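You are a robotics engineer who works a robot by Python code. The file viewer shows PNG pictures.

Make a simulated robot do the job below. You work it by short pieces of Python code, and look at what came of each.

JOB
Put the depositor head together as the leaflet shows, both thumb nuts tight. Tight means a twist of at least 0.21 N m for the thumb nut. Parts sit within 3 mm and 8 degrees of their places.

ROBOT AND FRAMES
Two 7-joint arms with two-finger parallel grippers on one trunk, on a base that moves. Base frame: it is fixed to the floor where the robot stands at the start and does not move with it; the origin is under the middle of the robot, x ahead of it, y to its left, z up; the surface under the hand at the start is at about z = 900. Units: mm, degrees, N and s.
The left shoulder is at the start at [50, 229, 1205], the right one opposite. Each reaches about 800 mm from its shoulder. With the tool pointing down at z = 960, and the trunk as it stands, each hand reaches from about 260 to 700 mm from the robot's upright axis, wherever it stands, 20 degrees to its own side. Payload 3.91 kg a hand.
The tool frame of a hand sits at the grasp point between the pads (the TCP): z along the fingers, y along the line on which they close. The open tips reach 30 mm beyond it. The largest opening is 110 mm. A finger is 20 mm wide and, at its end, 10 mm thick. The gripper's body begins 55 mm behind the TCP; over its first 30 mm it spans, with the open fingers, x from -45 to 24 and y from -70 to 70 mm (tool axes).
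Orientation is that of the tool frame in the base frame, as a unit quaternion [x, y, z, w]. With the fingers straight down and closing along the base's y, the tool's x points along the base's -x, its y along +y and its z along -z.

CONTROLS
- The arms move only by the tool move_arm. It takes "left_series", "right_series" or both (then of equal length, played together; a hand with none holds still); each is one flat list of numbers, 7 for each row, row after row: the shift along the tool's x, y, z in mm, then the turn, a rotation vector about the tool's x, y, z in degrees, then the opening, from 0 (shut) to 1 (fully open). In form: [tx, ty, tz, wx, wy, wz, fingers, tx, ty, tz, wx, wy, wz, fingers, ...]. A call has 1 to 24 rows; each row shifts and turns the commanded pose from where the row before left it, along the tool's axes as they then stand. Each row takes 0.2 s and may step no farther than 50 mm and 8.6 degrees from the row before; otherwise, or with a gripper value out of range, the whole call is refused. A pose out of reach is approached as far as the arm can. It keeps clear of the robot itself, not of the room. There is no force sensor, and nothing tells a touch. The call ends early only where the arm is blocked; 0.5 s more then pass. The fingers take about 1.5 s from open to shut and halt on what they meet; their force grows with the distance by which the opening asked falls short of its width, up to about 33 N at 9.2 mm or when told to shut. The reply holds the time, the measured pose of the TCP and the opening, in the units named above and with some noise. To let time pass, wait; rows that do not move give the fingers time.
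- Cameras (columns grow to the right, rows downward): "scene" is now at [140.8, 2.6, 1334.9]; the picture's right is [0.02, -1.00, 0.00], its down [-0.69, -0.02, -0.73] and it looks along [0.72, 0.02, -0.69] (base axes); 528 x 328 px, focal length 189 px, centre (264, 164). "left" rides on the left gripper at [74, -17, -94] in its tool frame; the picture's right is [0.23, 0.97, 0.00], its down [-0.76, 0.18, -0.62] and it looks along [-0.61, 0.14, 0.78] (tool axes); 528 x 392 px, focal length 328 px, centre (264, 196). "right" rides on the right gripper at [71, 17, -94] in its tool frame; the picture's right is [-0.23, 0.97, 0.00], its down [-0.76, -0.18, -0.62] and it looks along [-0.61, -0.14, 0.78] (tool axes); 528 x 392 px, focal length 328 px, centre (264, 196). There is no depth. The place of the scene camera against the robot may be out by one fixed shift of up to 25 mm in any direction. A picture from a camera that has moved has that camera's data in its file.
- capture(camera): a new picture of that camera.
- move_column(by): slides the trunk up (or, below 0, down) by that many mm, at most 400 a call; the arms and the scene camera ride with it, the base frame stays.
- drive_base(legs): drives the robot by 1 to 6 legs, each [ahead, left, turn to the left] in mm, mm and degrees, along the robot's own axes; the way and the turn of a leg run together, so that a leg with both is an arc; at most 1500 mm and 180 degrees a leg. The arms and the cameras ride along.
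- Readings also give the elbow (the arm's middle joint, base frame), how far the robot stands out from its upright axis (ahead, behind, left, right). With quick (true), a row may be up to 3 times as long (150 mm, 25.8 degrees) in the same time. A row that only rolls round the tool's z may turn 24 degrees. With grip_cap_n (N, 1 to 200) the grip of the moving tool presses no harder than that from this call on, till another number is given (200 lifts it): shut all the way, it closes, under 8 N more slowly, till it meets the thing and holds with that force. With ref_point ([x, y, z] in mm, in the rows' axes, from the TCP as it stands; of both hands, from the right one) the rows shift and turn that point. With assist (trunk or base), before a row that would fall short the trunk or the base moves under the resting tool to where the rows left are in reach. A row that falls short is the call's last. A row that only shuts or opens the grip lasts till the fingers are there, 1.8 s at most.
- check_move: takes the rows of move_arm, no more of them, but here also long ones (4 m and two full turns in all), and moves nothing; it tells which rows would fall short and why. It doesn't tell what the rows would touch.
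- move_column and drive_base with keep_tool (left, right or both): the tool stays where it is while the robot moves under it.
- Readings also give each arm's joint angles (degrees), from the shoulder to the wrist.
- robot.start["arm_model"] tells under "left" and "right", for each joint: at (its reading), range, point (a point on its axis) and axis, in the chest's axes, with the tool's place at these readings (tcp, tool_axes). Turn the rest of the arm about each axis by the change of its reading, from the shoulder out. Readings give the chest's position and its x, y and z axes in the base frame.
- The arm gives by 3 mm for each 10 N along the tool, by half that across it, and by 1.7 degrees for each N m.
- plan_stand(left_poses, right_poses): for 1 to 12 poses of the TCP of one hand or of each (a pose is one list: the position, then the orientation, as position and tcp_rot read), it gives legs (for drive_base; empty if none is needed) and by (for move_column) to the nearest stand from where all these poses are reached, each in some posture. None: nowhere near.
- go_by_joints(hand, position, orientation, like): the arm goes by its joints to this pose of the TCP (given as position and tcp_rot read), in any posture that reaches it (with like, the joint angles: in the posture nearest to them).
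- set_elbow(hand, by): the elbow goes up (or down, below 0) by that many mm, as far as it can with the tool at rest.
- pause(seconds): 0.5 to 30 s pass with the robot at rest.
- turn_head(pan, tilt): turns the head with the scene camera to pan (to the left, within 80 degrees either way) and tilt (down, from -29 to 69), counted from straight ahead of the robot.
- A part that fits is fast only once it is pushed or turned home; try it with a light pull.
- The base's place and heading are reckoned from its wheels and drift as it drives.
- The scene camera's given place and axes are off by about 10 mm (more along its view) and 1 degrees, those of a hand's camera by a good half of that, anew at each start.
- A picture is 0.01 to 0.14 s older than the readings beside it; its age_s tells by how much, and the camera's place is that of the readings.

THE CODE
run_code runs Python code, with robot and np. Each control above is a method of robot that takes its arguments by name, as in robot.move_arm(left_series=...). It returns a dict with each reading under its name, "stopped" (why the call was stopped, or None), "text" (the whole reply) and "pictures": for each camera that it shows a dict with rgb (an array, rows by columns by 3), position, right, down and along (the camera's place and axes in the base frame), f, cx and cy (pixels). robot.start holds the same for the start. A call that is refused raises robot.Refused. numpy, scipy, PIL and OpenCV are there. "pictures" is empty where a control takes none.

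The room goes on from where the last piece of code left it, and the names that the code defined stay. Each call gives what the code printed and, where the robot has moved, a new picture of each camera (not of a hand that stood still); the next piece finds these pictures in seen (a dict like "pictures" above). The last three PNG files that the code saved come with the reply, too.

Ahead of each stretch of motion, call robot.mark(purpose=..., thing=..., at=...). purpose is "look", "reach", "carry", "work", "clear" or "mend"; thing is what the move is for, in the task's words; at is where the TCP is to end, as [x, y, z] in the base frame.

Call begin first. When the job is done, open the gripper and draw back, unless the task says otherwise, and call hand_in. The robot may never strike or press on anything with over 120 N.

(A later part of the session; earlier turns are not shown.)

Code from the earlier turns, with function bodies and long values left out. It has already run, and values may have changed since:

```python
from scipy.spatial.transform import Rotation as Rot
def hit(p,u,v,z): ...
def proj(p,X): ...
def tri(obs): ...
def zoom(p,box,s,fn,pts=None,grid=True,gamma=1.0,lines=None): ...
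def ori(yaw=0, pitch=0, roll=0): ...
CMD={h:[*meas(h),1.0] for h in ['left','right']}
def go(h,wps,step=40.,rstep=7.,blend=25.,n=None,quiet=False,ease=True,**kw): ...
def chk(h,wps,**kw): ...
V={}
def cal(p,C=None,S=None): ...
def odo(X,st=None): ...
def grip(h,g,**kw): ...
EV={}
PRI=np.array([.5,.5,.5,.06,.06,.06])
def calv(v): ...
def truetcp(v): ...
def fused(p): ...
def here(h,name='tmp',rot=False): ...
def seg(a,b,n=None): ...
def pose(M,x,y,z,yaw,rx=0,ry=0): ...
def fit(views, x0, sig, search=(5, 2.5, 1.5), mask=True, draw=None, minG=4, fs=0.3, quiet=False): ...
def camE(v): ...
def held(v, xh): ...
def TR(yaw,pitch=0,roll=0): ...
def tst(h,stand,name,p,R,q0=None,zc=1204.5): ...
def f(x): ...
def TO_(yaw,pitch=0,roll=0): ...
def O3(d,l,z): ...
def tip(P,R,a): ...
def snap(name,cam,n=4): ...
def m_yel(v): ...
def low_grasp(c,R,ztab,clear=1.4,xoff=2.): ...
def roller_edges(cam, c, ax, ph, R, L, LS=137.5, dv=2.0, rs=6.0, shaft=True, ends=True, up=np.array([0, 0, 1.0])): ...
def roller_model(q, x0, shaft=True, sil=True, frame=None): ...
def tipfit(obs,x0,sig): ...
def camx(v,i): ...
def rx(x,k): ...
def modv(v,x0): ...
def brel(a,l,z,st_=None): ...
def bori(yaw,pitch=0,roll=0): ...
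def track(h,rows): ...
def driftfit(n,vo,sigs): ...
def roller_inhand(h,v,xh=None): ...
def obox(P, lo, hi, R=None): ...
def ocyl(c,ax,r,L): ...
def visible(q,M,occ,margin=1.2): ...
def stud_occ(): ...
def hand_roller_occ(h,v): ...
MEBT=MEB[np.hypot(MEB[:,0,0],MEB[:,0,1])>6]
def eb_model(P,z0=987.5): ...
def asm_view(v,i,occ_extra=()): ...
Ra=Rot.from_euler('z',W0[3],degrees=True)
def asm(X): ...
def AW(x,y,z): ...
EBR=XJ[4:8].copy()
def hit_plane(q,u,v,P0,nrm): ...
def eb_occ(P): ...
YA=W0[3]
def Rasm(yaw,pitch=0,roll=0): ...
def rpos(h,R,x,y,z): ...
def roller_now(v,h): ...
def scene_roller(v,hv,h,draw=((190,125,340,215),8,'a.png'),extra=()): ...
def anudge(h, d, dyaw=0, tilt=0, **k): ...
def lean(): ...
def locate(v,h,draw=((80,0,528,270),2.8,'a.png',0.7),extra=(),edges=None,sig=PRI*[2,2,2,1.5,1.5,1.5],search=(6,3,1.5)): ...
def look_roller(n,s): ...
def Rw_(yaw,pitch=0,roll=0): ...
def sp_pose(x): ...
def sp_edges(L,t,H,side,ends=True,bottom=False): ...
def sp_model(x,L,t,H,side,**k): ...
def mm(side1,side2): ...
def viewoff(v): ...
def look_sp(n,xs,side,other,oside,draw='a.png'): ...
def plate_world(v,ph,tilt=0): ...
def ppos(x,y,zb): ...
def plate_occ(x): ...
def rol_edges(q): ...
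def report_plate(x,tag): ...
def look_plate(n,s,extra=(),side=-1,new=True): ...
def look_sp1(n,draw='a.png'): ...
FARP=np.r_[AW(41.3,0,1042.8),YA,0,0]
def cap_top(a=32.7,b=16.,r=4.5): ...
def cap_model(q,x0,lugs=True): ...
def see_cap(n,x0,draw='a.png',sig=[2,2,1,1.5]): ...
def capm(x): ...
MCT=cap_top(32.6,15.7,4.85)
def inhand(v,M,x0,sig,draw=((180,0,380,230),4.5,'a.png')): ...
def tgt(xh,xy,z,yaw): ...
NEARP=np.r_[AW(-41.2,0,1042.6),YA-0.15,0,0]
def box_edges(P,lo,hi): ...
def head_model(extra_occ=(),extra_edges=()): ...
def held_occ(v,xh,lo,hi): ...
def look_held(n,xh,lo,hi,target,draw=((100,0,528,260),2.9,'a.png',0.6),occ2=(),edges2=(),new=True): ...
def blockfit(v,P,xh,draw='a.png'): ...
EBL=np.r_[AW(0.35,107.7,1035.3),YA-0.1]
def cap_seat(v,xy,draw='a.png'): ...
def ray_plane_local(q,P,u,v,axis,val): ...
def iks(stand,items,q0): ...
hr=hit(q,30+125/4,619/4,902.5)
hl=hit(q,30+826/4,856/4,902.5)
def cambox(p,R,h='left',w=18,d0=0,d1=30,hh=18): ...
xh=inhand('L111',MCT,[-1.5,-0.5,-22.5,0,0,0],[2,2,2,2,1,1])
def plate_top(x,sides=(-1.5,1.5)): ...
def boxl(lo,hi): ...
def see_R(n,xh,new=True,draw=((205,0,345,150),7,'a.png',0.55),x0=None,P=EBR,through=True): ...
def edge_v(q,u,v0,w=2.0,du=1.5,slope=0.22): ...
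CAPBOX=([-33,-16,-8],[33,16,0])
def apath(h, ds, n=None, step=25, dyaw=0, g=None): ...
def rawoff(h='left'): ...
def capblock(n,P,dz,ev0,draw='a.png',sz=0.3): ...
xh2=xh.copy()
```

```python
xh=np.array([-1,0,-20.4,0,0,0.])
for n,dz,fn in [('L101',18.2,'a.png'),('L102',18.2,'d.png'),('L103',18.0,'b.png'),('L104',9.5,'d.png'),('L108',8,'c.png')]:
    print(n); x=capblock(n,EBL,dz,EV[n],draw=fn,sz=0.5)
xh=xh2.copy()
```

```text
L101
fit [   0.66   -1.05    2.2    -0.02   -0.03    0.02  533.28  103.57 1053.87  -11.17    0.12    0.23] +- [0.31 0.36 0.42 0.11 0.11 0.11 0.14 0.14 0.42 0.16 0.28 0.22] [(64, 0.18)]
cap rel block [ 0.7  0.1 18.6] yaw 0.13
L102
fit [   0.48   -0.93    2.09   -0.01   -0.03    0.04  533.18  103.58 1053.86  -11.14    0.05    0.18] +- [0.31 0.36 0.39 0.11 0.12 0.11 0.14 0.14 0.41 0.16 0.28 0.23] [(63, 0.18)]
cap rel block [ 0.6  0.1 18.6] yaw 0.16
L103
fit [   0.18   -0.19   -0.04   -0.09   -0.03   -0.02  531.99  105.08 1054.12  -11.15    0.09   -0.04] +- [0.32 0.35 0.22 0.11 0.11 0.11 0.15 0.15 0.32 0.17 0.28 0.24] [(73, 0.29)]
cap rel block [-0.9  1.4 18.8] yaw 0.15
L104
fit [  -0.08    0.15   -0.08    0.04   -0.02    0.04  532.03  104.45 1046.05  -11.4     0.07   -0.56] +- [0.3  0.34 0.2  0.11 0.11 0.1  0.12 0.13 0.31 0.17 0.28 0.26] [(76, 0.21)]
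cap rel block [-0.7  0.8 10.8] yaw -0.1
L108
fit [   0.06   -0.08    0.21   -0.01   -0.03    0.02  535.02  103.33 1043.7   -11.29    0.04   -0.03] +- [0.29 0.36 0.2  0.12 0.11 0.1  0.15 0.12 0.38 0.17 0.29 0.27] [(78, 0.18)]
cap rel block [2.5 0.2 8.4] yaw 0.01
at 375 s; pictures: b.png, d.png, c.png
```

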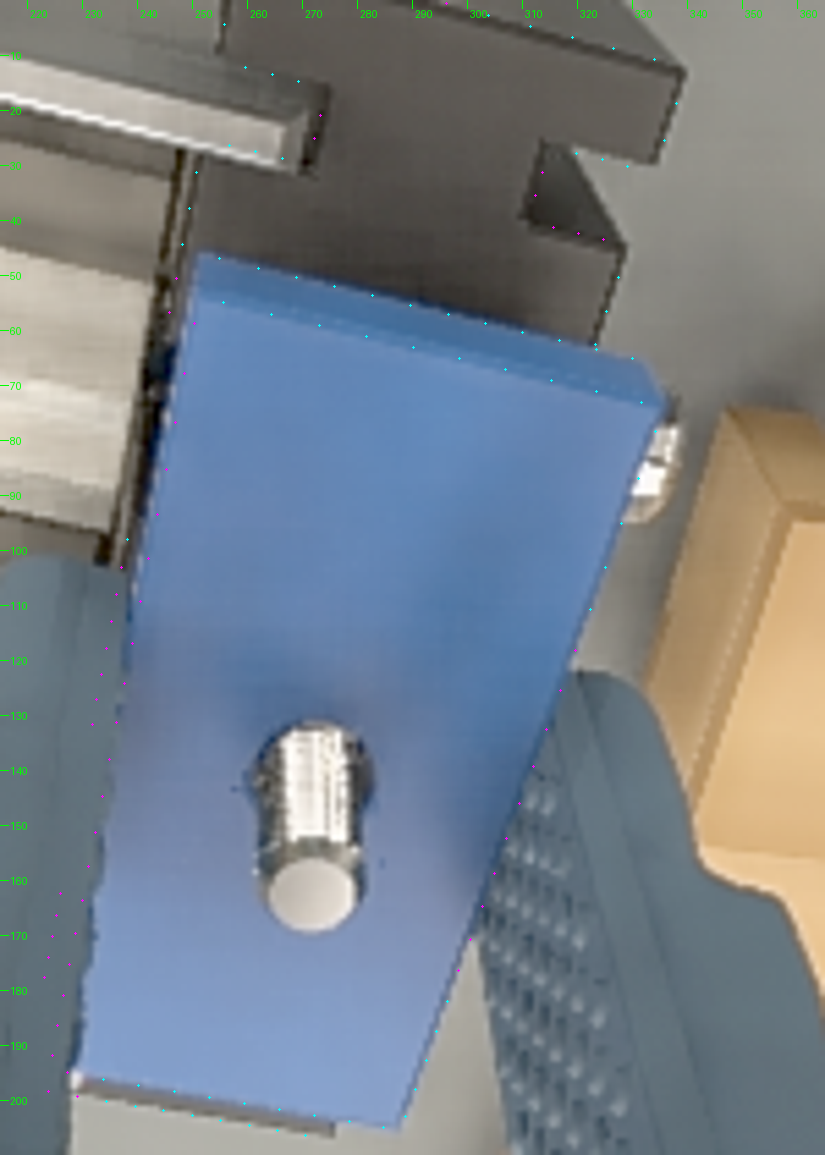

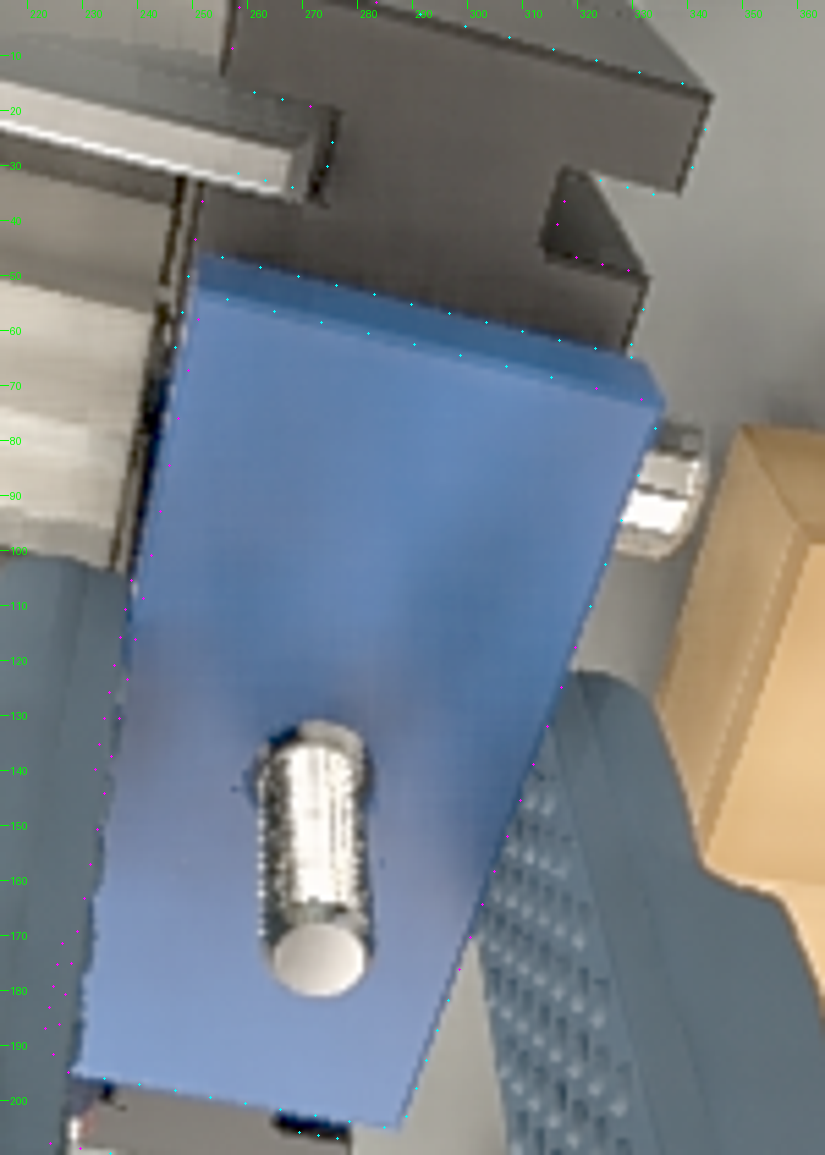

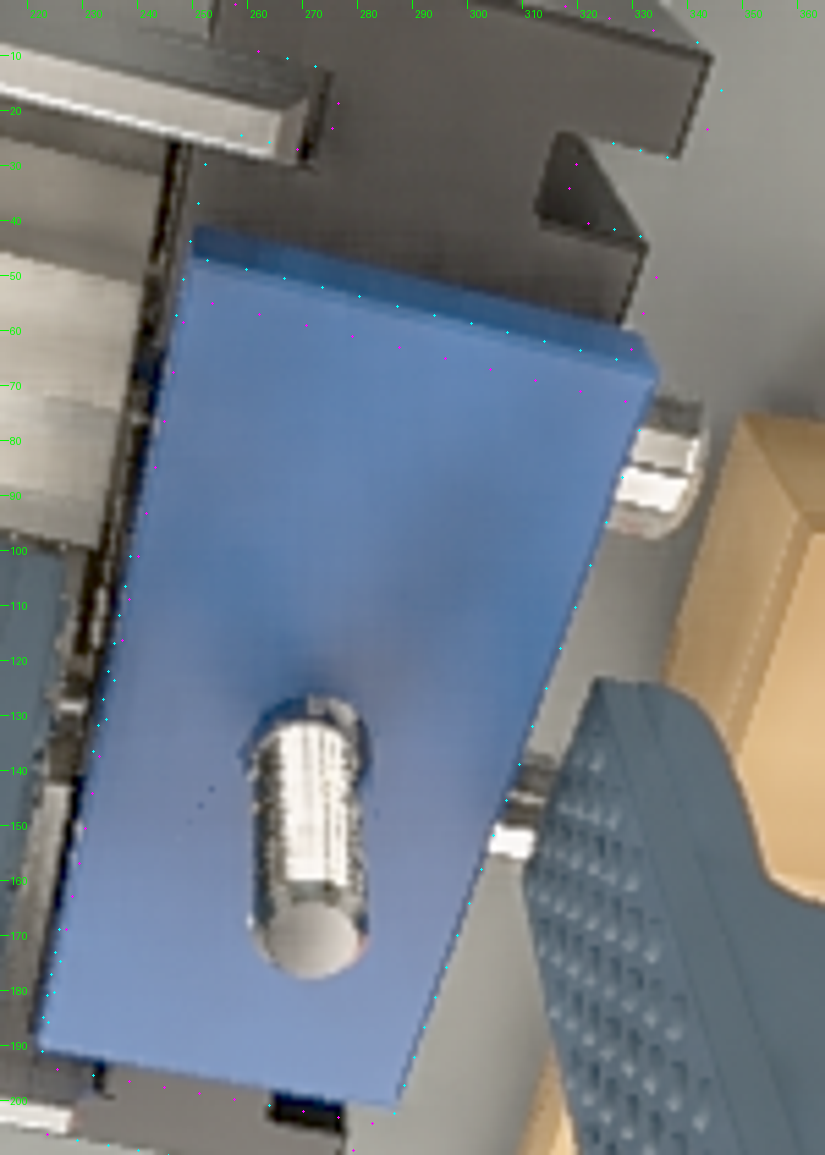

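```python
apath('left',[[-0.6,-0.1,3],[-1.1,-0.2,5.6]])
a,e=see_R('L117',xh,x0=EV['L116'],draw=((225,0,365,190),6,'d.png',0.55)); print(rawoff())
x=capblock('L117',EBR,18.2,EV['L117'],sz=0.5)
```

```text
fit [-0.02  0.48  0.34 -0.    0.01 -0.02] +- [0.25 0.37 0.58 0.09 0.09 0.09] [(19, 0.19)]
held asm [  -0.7 -107.6 1054.8] yaw 0.01 tilt [ 0.1 -0.1] fk z 1056.2 ([0.0, 0.0], 1204.6)
[ 2.  -0.5 -1.3]
fit [   0.49   -1.04    1.65   -0.08    0.     -0.06  489.84 -106.95 1053.96  -11.13    0.07    0.5 ] +- [0.31 0.36 0.39 0.11 0.12 0.11 0.14 0.13 0.4  0.17 0.28 0.23] [(71, 0.23)]
cap rel block [-0.7  0.8 18.3] yaw 0.05
at 376 s; pictures: scene, d.png, a.png
```

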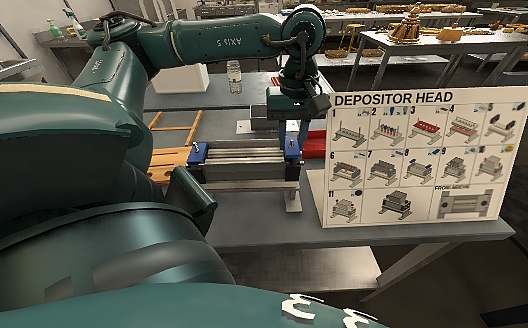

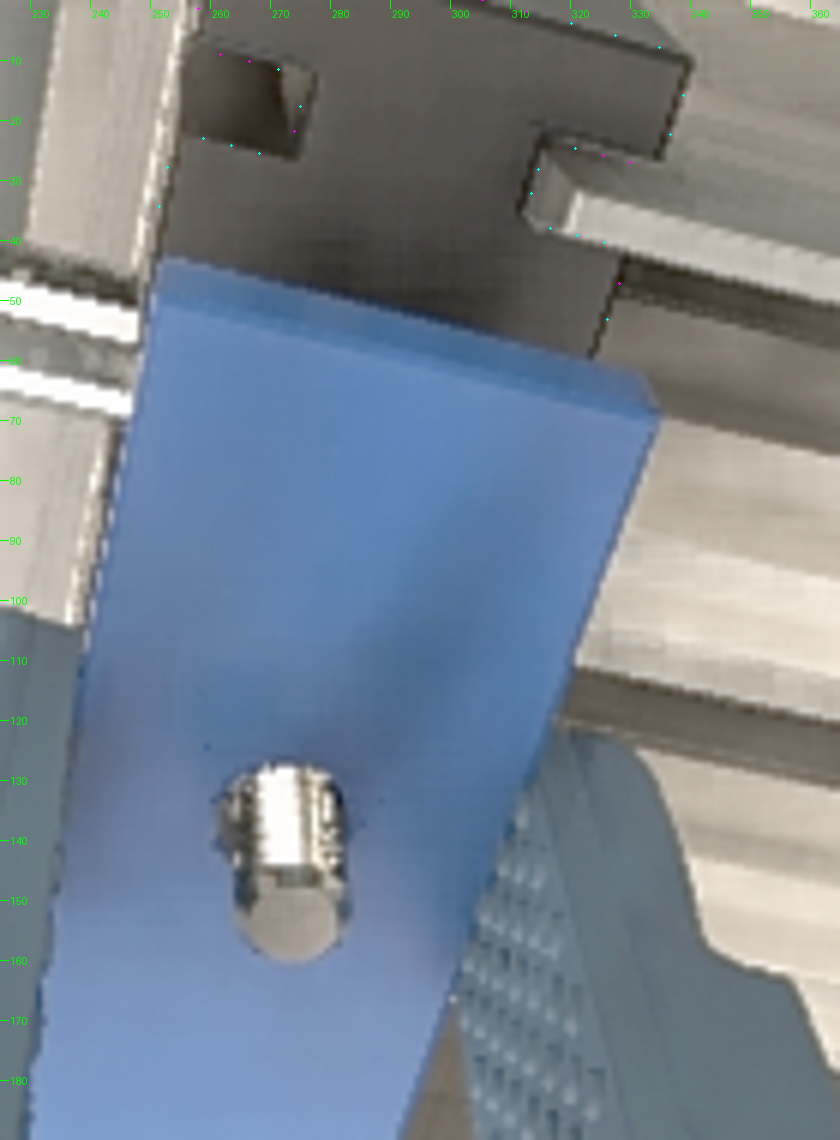

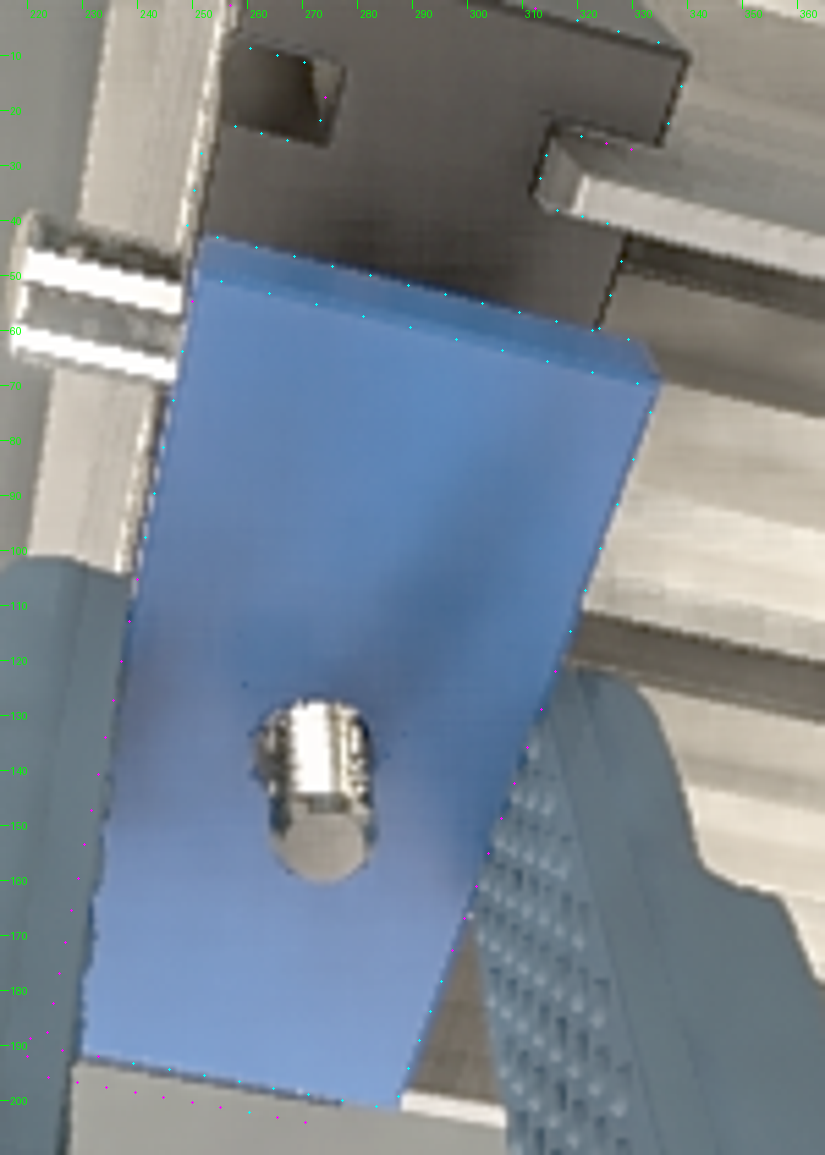

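```python
apath('left',[[0,0.1,-2],[0,0.2,-4]])
here('left','t_',rot=True); ro=rawoff(); print(ro,lean())
if ro[2]>-2.6:
    apath('left',[[0.1,0,-3.3],[0.2,0,-6.3]])
a,e=see_R('L118',xh,x0=EV['L117'],draw=((225,0,365,190),6,'a.png',0.55)); print(rawoff())
```

```text
[ 0.6 -0.5 -1.9] ([0.0, 0.0], 1204.7)
fit [-0.1   0.63 -1.07 -0.02 -0.01 -0.  ] +- [0.22 0.27 0.19 0.09 0.09 0.09] [(30, 0.19)]
held asm [   0.3 -106.8 1045. ] yaw 0.02 tilt [ 0.1 -0.1] fk z 1045.1 ([0.1, 0.0], 1204.6)
[ 1.1 -1.3 -0.6]
at 378 s; pictures: scene, left, a.png
```

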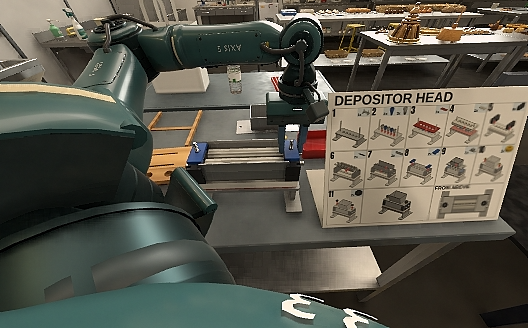

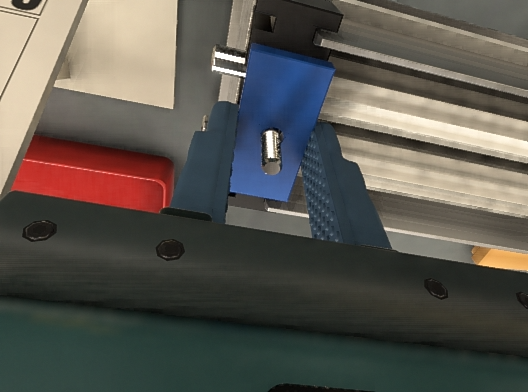

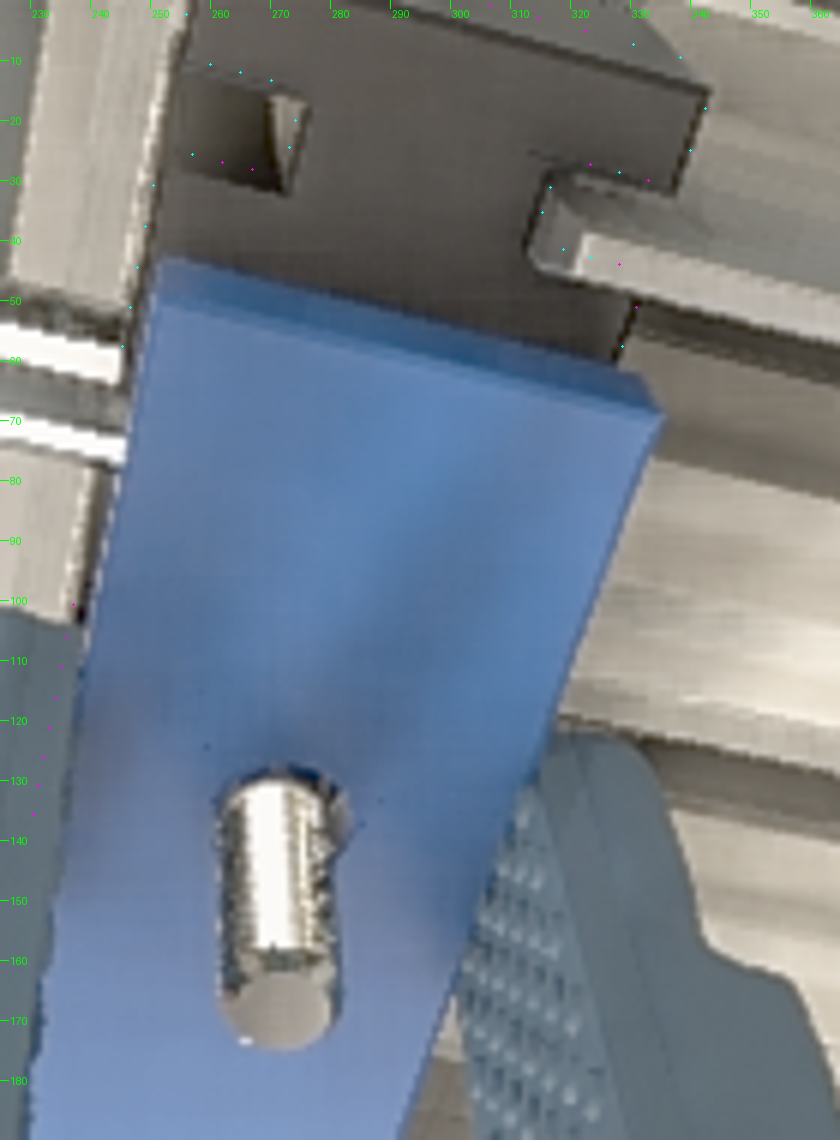

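```python
robot.mark(purpose='work',thing='second blue cap',at=[float(v) for v in CMD['left'][0]+[0,0,-1]])
apath('left',[[0,-0.2,-1.3],[0,-0.4,-2.6]])
here('left','L119',rot=True); snap('L119','left',6); print(rawoff(),lean(),'fk z',fused(V['L119'])[0][2]+xh[2])
EV['L119']=EV['L118']+[0,-1,1,0,0,0]
x=capblock('L119',EBR,8.3,EV['L119'],sz=0.7)
```

```text
[ 1.4 -1.6 -2.5] ([0.0, 0.0], 1204.7) fk z 1044.514006046015
fit [   0.09   -0.01   -1.44   -0.06   -0.03   -0.01  489.46 -106.84 1044.8   -11.23    0.05    0.12] +- [0.29 0.34 0.21 0.11 0.11 0.1  0.12 0.12 0.32 0.17 0.28 0.25] [(84, 0.25)]
cap rel block [-1.1  0.8  9.1] yaw -0.05
at 378 s; pictures: scene, a.png
```

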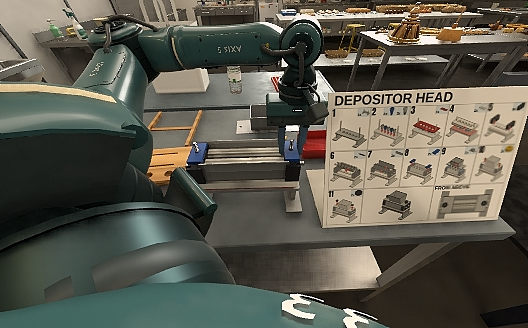

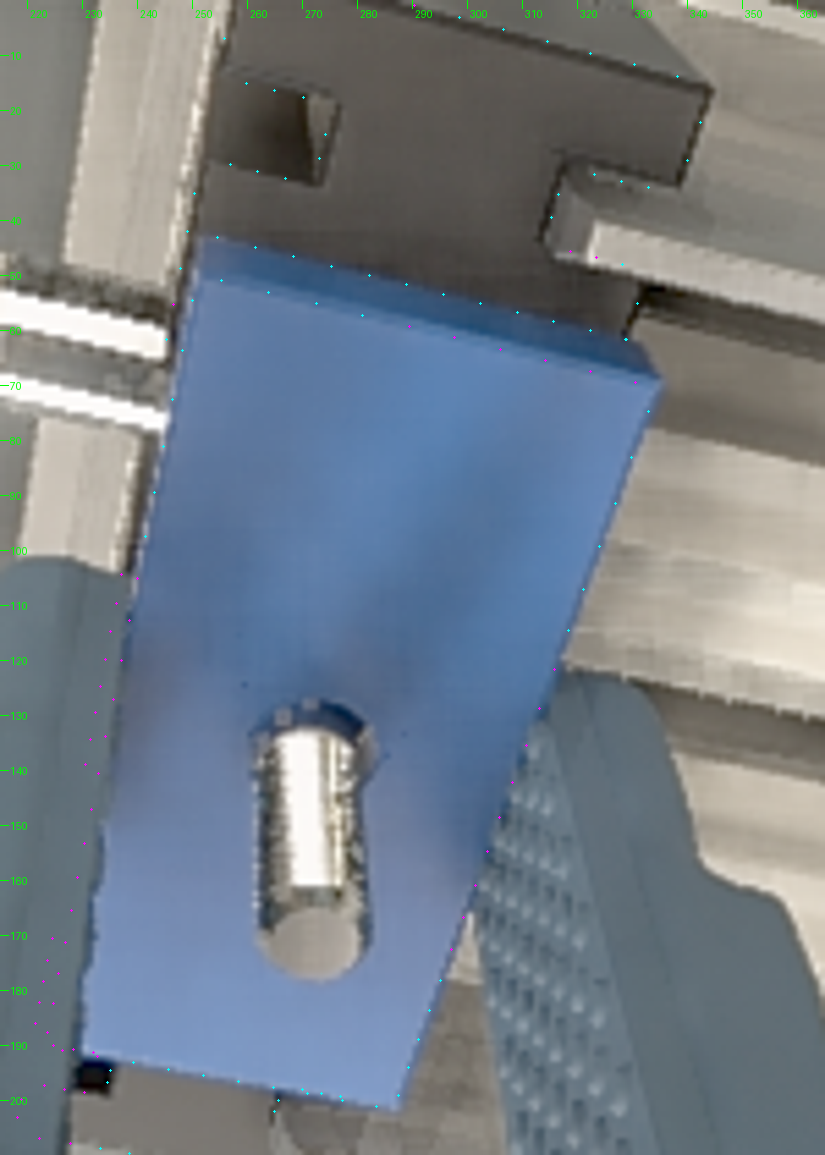

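```python
def rect(a,b,z,n=None):
    P=[[-a,-b,z],[a,-b,z],[a,b,z],[-a,b,z]]; return [seg(P[i],P[(i+1)%4],n) for i in range(4)]
def hop_lines(x):
    # x: cx,cy,yaw, flange half x, half y, flange z, rim half x, half y, rim z, bottom half x
    cx,cy,yw,fa,fb,fz,ra,rb,rz,ba=x[:10]; L=[]
    rc=lambda a,b,z:np.array([[-a,-b,z],[a,-b,z],[a,b,z],[-a,b,z],[-a,-b,z]])
    L+=[rc(fa,fb,fz),rc(ra,rb,rz),rc(ba,rb,fz)]
    for s in(-1,1):
        t=np.radians(np.arange(0,361,20)); L.append(np.c_[4.5*np.cos(t),s*107.6+4.5*np.sin(t),np.full(len(t),fz)])
        for s2 in(-1,1): L.append(np.array([[s2*ba,s*rb,fz],[s2*ra,s*rb,rz]]))
    return [pose(l,cx,cy,0,yw) for l in L]
c=(hr+hl)/2; yw=np.degrees(np.arctan2(*(hl-hr)[[1,0]]))-90; print(c,yw)
XH=np.array([c[0],c[1],yw,47.5,120.5,902.5,50,62.5,966,31])
zoom(calv('L109'),(30,100,280,240),5,'a.png',lines=hop_lines(XH))
zoom(calv('S45'),(225,95,310,145),14,'b.png',lines=hop_lines(XH))
print([k for k in V if V[k].get('cam')!='scene' and V[k].get('stand') in (5,6,7,8)])
```

```text
[ 820.  -125.5  902.5] -8.731429463631784
['L63', 'R33', 'R34', 'R35', 'R36', 'R37', 'R38', 'R39', 'R40', 'R41', 'R42', 'R43', 'R44', 'R45', 'R46', 'R47', 'R48', 'R49', 'R50', 'R51', 'R52', 'R53', 'R54', 'R55', 'R56', 'L64', 'L65', 'L66', 'L67', 'L68', 'R57']
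at 378 s; pictures: a.png, b.png
```

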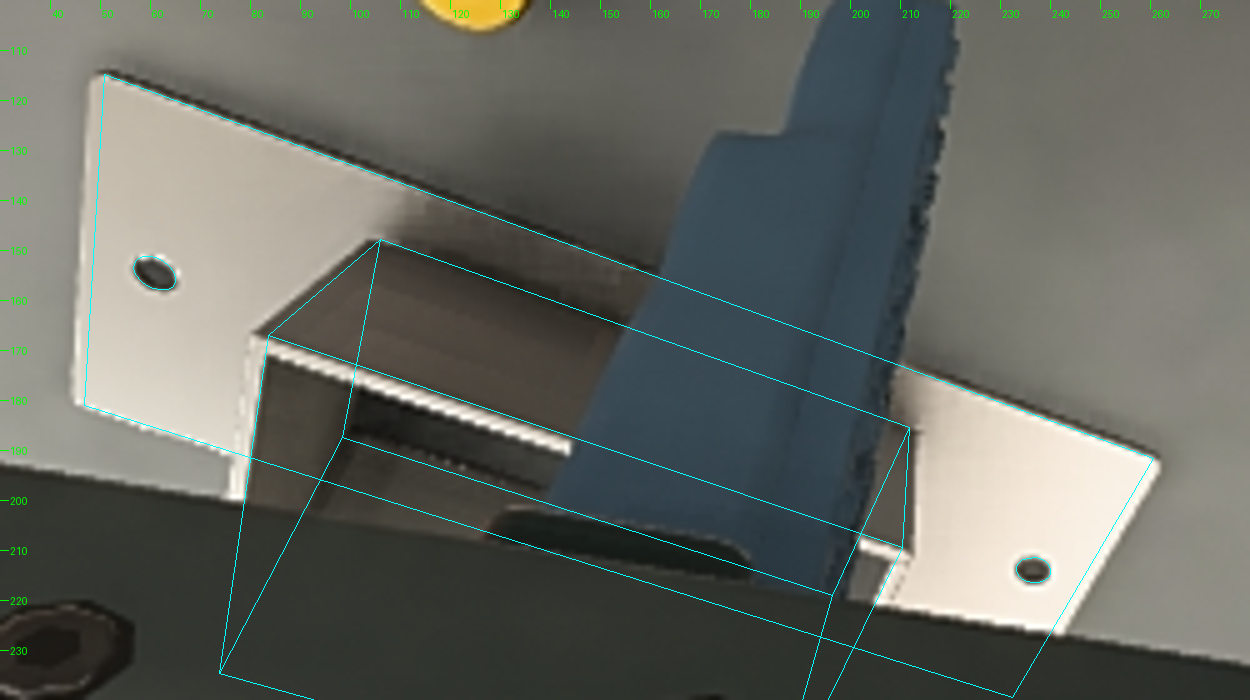

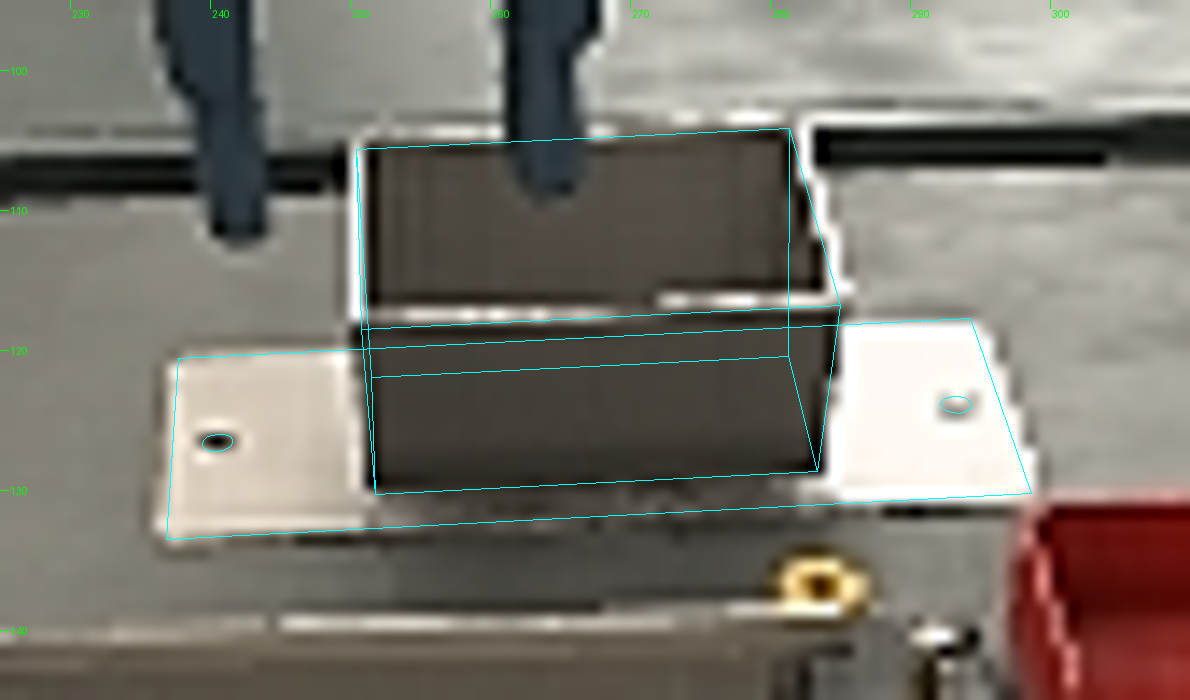

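```python
def hloc(X,x=None):
    x=XH if x is None else x; return Rot.from_euler('z',-x[2],degrees=True).apply(np.asarray(X)-[x[0],x[1],0]).round(1)
qa,qs=calv('L109'),calv('S45')
for a_,b_ in [((80.6,166.6),(285.7,116.2)),((212.6,210.6),(249.8,117.9))]:
    X,r_=tri([(qa,*a_),(qs,*b_)]); print(hloc(X),r_)
for z in (964,966,968,970):
    print(z,[hloc(hit(qa,*uv,z))[:2].tolist() for uv in [(80.6,166.6),(212.6,210.6)]],[hloc(hit(qs,*uv,z))[:2].tolist() for uv in [(285.7,116.2),(249.8,117.9),(250,104.2),(282.7,103.0)]])
cands=[]
for k,v in V.items():
    if v.get('cam') in('left','right'):
        try: q=calv(k)
        except Exception as e: continue
        P=pose(np.array([[-50,-62,966],[50,-62,966],[50,62,966],[-50,62,966.]]),XH[0],XH[1],0,XH[2]); uv=proj(q,P); dz=(P-q['position'])@q['along']
        ok=(dz>20)&(uv[:,0]>0)&(uv[:,0]<528)&(uv[:,1]>0)&(uv[:,1]<200)
        if ok.sum()>=2: cands.append((k,int(ok.sum()),int(dz.mean())))
print(cands)
```

```text
[-53.  -64.1 970.1] [[-0.3, -0.0], [-0.1, 0.0]]
[-52.8  65.1 970.1] [[0.7, 0.5], [0.2, 0.1]]
964 [[-47.5, -65.8], [-47.7, 65.4]] [[-42.3, -66.3], [-41.6, 66.2], [66.7, 64.2], [63.6, -69.7]]
966 [[-49.3, -65.2], [-49.5, 65.0]] [[-45.7, -65.7], [-45.1, 66.1], [62.7, 64.1], [59.6, -69.0]]
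968 [[-51.1, -64.6], [-51.3, 64.6]] [[-49.2, -65.1], [-48.5, 66.0], [58.6, 64.0], [55.5, -68.4]]
970 [[-52.9, -63.9], [-53.1, 64.2]] [[-52.7, -64.4], [-52.0, 65.9], [54.6, 63.9], [51.5, -67.7]]
[('R2', 4, 536), ('L56', 3, 494), ('L57', 2, 489), ('L58', 2, 486)]
at 378 s; pictures: none, as the robot has not moved
```

```python
zoom(qa,(70,135,150,205),14,'a.png',gamma=0.8)
zoom(qa,(190,165,270,235),14,'b.png',gamma=0.8)
q=calv('L56'); uv=proj(q,[XH[0],XH[1],940]).astype(int); print(uv); zoom(q,(max(uv[0]-80,0),max(uv[1]-60,0),uv[0]+80,uv[1]+60),7,'c.png',lines=hop_lines(np.r_[XH[:6],53,64.3,970,31]))
```

```text
[260 177]
at 378 s; pictures: a.png, b.png, c.png
```

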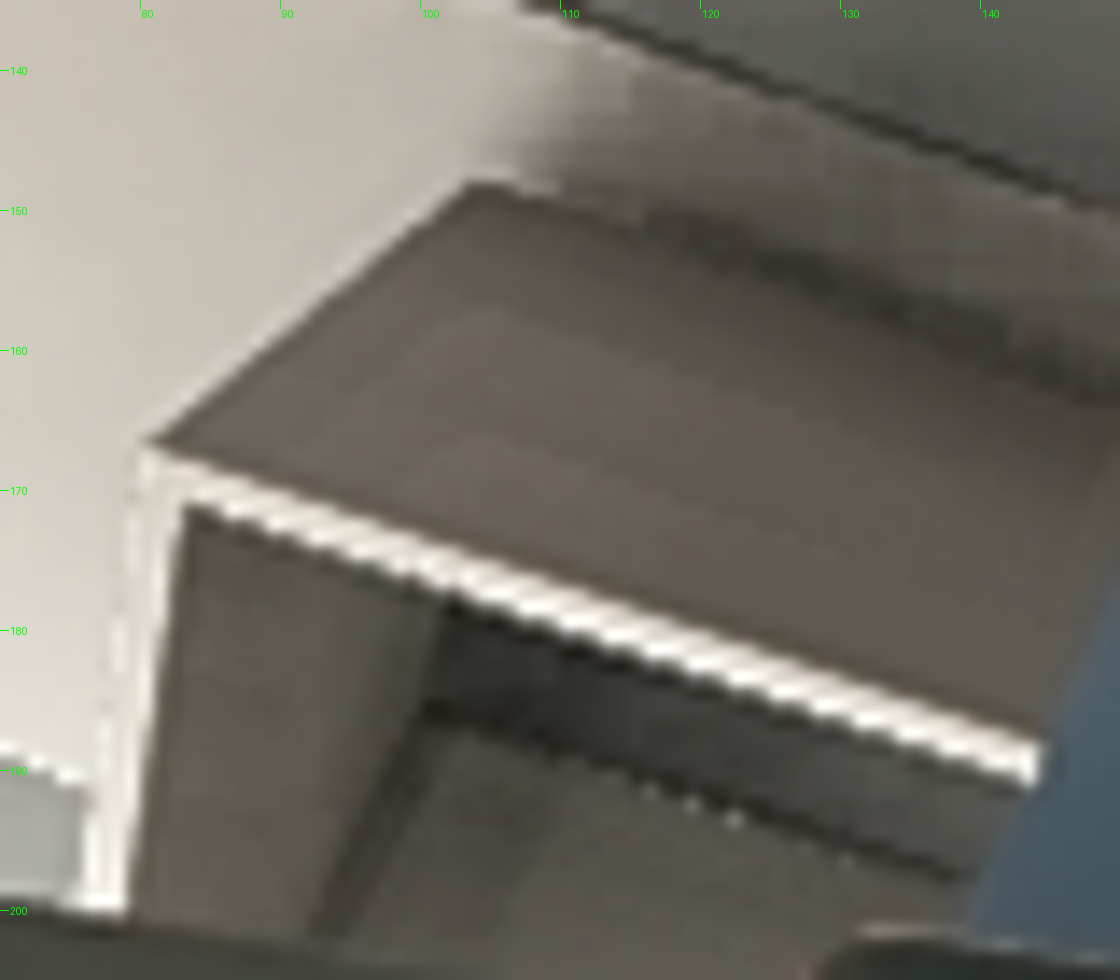

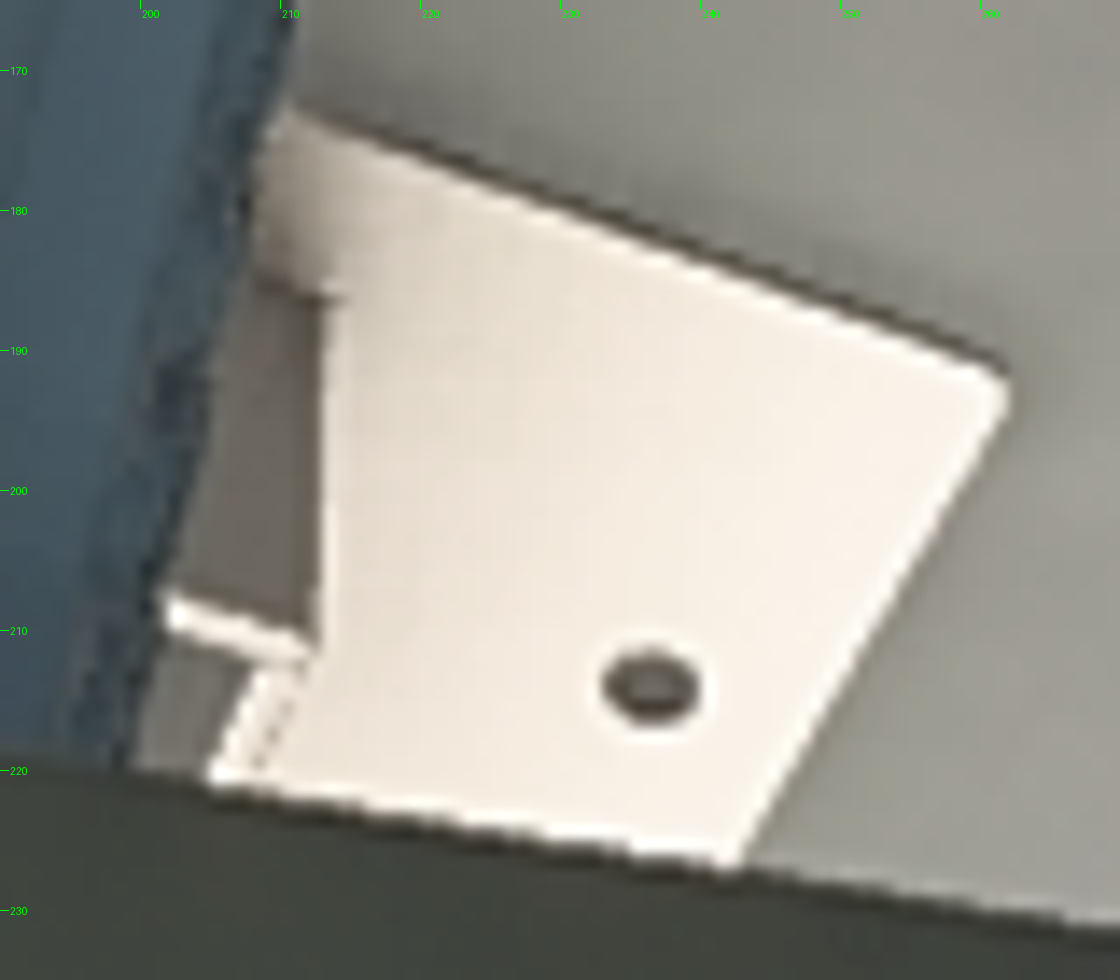

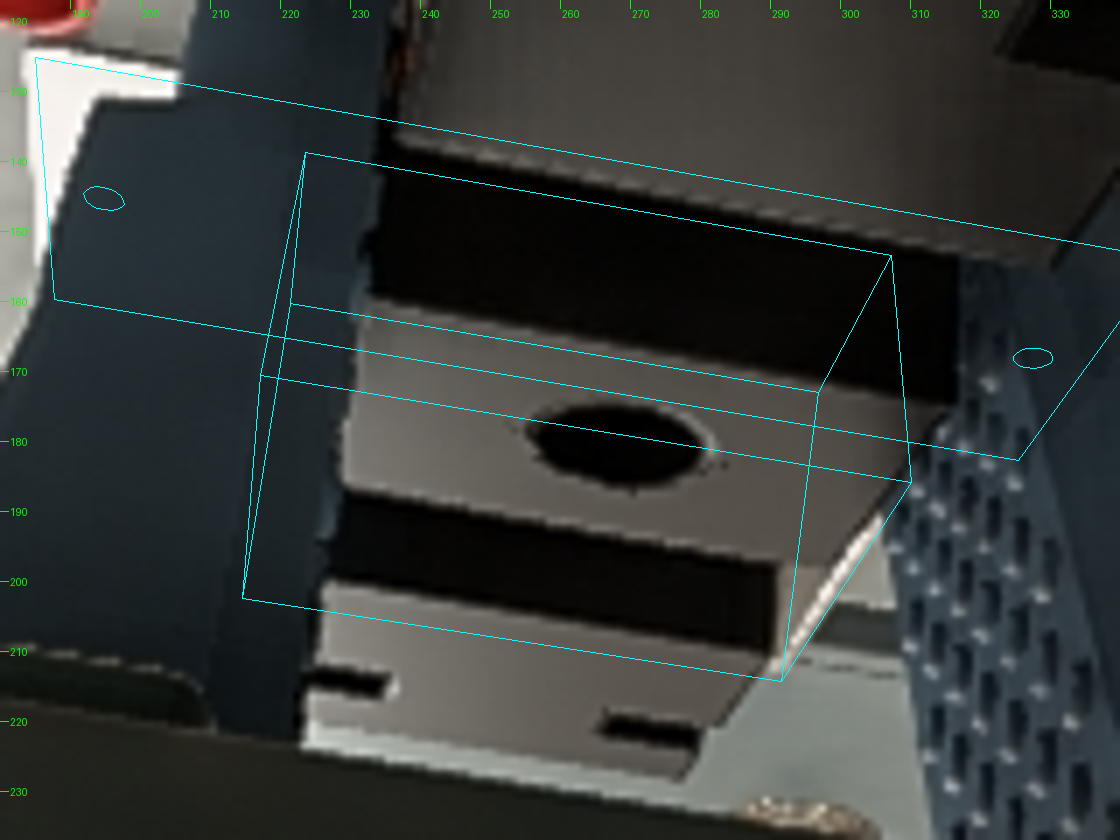

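```python
for uv in [(103.7,147.5),(213.2,186.3),(236.5,214.0),(61.1,154.7),(262.3,192.2)]: print(uv,hloc(hit(qa,*uv,902.5)))
for z in (966,968,970,972):
    print(z,[hloc(hit(qa,*uv,z))[:2].tolist() for uv in [(79.9,166.5),(212.6,210.8),(83.0,171.0),(208.6,212.4)]])
stand=(-303.2,18.4,-48.2); yh=XH[2]
def HP_(y,z): return pose(np.array([[0,y,z]]),XH[0],XH[1],0,XH[2])[0]
for y in(63,-63):
    items=[('hov',HP_(y,1030),ori(yh)),('pick',HP_(y,958),ori(yh)),('up',HP_(y,1100)+[-40,10,0],ori(yh)),('mid',AW(150,y-30,1150),ori(YA)),('hi',AW(0,y,1145),ori(YA)),('pl',AW(0,y,1100),ori(YA))]
    iks(stand,items,[87,55,-92,38,-88,86,-120])
```

```text
(103.7, 147.5) [-30.3 -65.  902.5]
(213.2, 186.3) [-30.4  64.3 902.5]
(236.5, 214.0) [  0.  107.3 902.5]
(61.1, 154.7) [   0.  -107.5  902.5]
(262.3, 192.2) [-47.5 122.6 902.5]
966 [[-49.2, -65.8], [-49.2, 65.1], [-45.0, -62.6], [-45.3, 62.0]]
968 [[-51.0, -65.2], [-51.0, 64.7], [-46.9, -62.0], [-47.1, 61.7]]
970 [[-52.8, -64.5], [-52.8, 64.3], [-48.7, -61.4], [-49.0, 61.3]]
972 [[-54.6, -63.9], [-54.6, 63.9], [-50.5, -60.8], [-50.8, 61.0]]
(-303.2, 18.4, -48.2) hov:e0 [94, 58, -95, 41, -88, 91, -147] pick:e0 [83, 57, -89, 39, -88, 83, -148] up:e0 [107, 66, -100, 59, -87, 99, -137] mid:e0 [111, 84, -88, 98, -84, 112, -117] hi:e0 [64, 105, -38, 132, -67, 105, -100] pl:e0 [42, 119, -34, 135, -67, 83, -107]
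(-303.2, 18.4, -48.2) hov:e9 [92, 30, -89, 8, -92, 90, -153] pick:e11 [83, 30, -71, 8, -106, 84, -153] up:e0 [97, 44, -84, 38, -95, 101, -136] mid:e0 [119, 64, -104, 88, -78, 102, -109] hi:e0 [120, 74, -96, 123, -70, 104, -81] pl:e0 [110, 76, -94, 126, -77, 100, -81]
at 378 s; pictures: none, as the robot has not moved
```

```python
XH=np.array([XH[0],XH[1],XH[2],47.5,122.5,902.5,52.5,64.5,969.5,30.3])
p0=CMD['left'][0].copy(); Rh=Rw_(yh+90)
W=[(p0+[0,0,55],None,None),(odo(AW(150,-80,1130)),Rw_(yh+45),0.7),(odo(HP_(0,1030)),Rh,1),(odo(HP_(0,982)),Rh,1),(odo(HP_(0,1040)),Rh,1),(odo(AW(200,-30,1165)),Rh,1),(odo(AW(0,0,1168)),Rasm(90),1),(odo(AW(0,0,1124)),Rasm(90),1),(odo(AW(0,0,1165)),Rasm(90),1)]
chk('left',W)
```

```text
every row is in reach
at 378 s; pictures: scene
```

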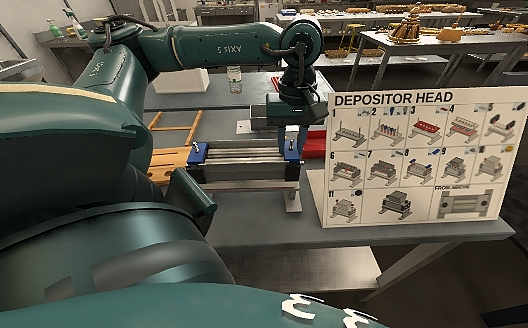

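```python
robot.mark(purpose='clear',thing='second blue cap',at=[float(v) for v in p0+[0,0,58]])
apath('left',[[0,0.3,1.6]],g=0)
grip('left',0.37)
here('left','L120',rot=True); snap('L120','left',6); EV['L120']=EV['L118']+[0,-1,0,0,0,0]
p0=CMD['left'][0].copy()
robot.mark(purpose='reach',thing='hopper',at=[float(v) for v in odo(HP_(0,984))])
go('left',[(p0+[0,0,58],None,0.37),(odo(AW(110,-85,1132)),Rw_(yh+25),0.55),(odo(HP_(0,1075)+[-25,0,0]),Rw_(yh+82),1),(odo(HP_(0,1018)),Rh,1)],step=36,rstep=7.5,blend=18)
here('left','L121',rot=True); snap('L121','left',6); snap('S48','scene',6)
zoom(cal('L121'),(60,0,528,260),2.7,'a.png',lines=hop_lines(XH),gamma=0.8)
zoom(cal('L120'),(180,0,380,230),4,'b.png',gamma=0.7)
```

```text
gap 40.6 t 379.3
left at [ 794.1 -111.7 1015.9] err [-0.4  0.4 -2.1] rot err [ 0.1  0.1 -0.2] gap 110.1 J [93.1, 46.4, -99.3, 28.7, -82.9, 88.6, -58.1] elb [571.1, 88.2, 1212.5] t 383.1
at 383 s; pictures: scene, left, a.png, b.png
```

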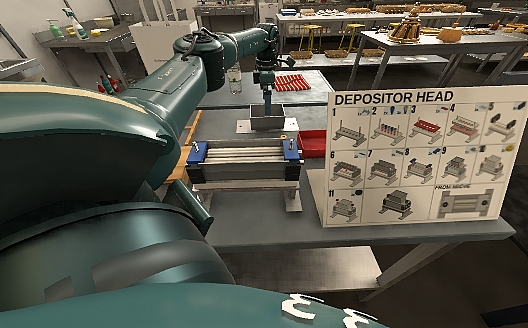

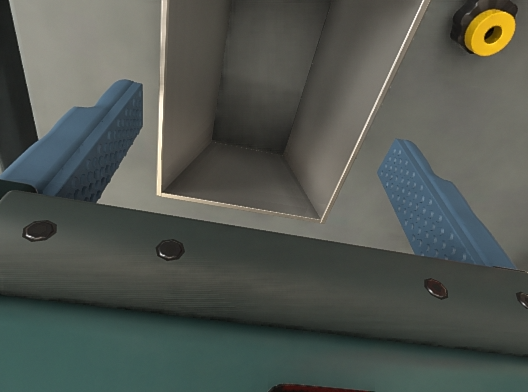

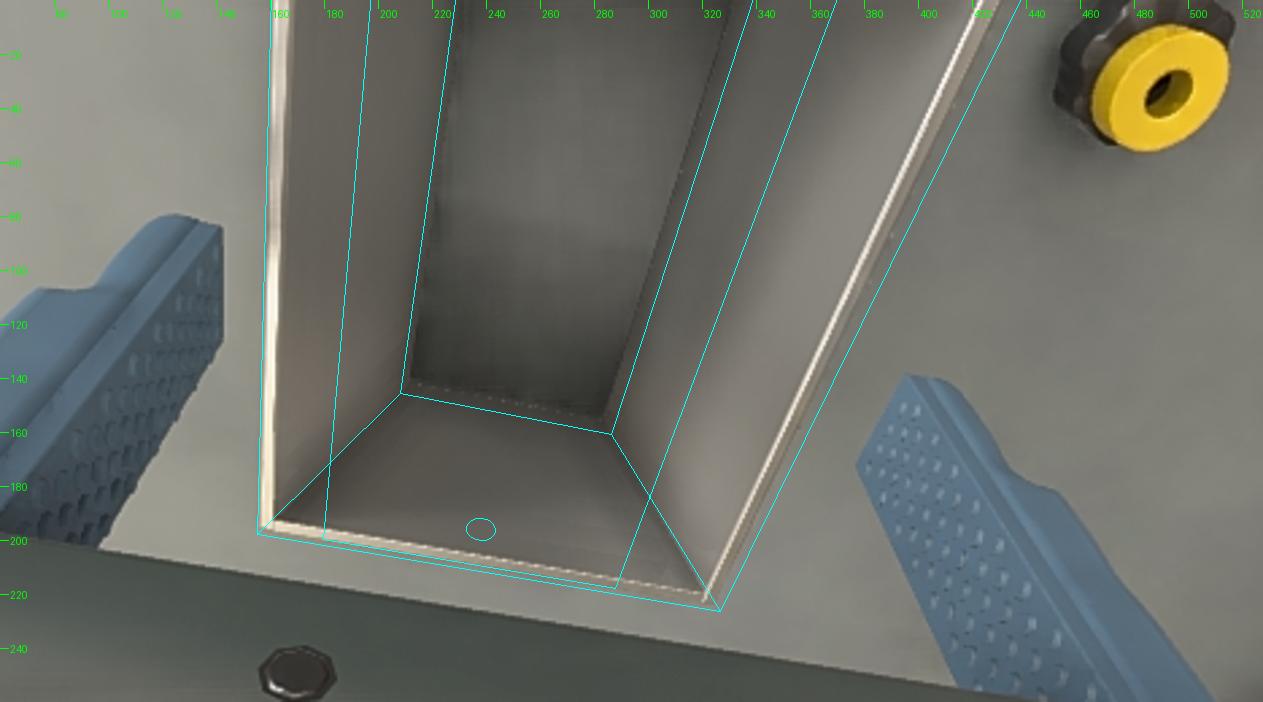

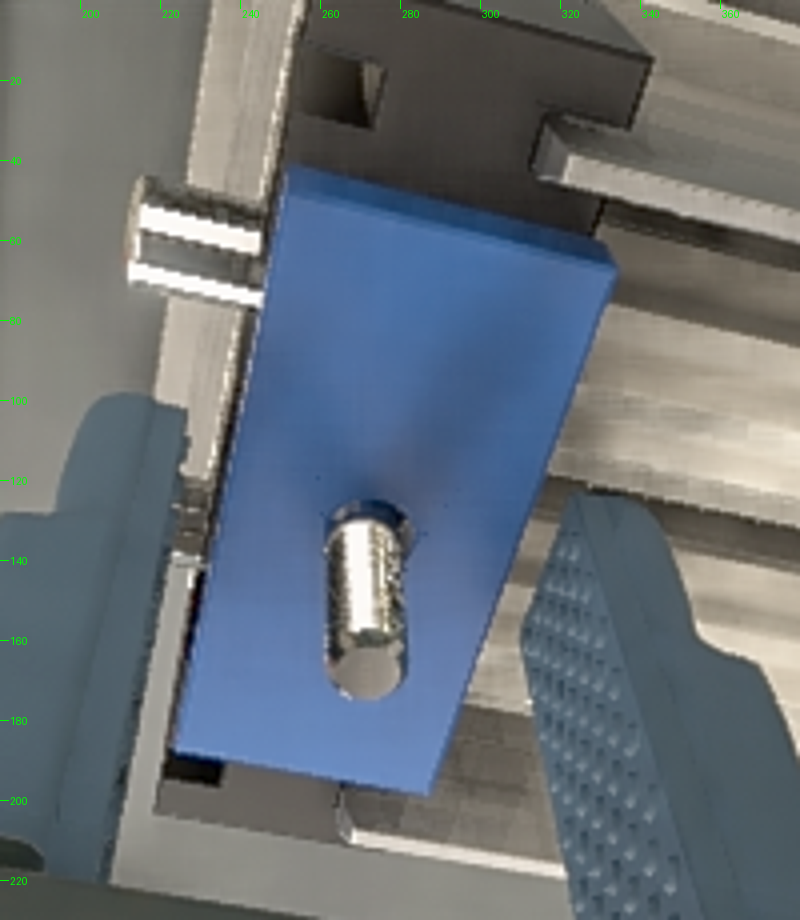

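```python
q=cal('L121')
zoom(q,(150,110,240,210),10,'a.png',gamma=0.8)
zoom(q,(270,130,370,230),10,'b.png',gamma=0.8)
zoom(q,(310,0,440,80),9,'c.png',gamma=0.8)
```

```text
at 383 s; pictures: a.png, b.png, c.png
```

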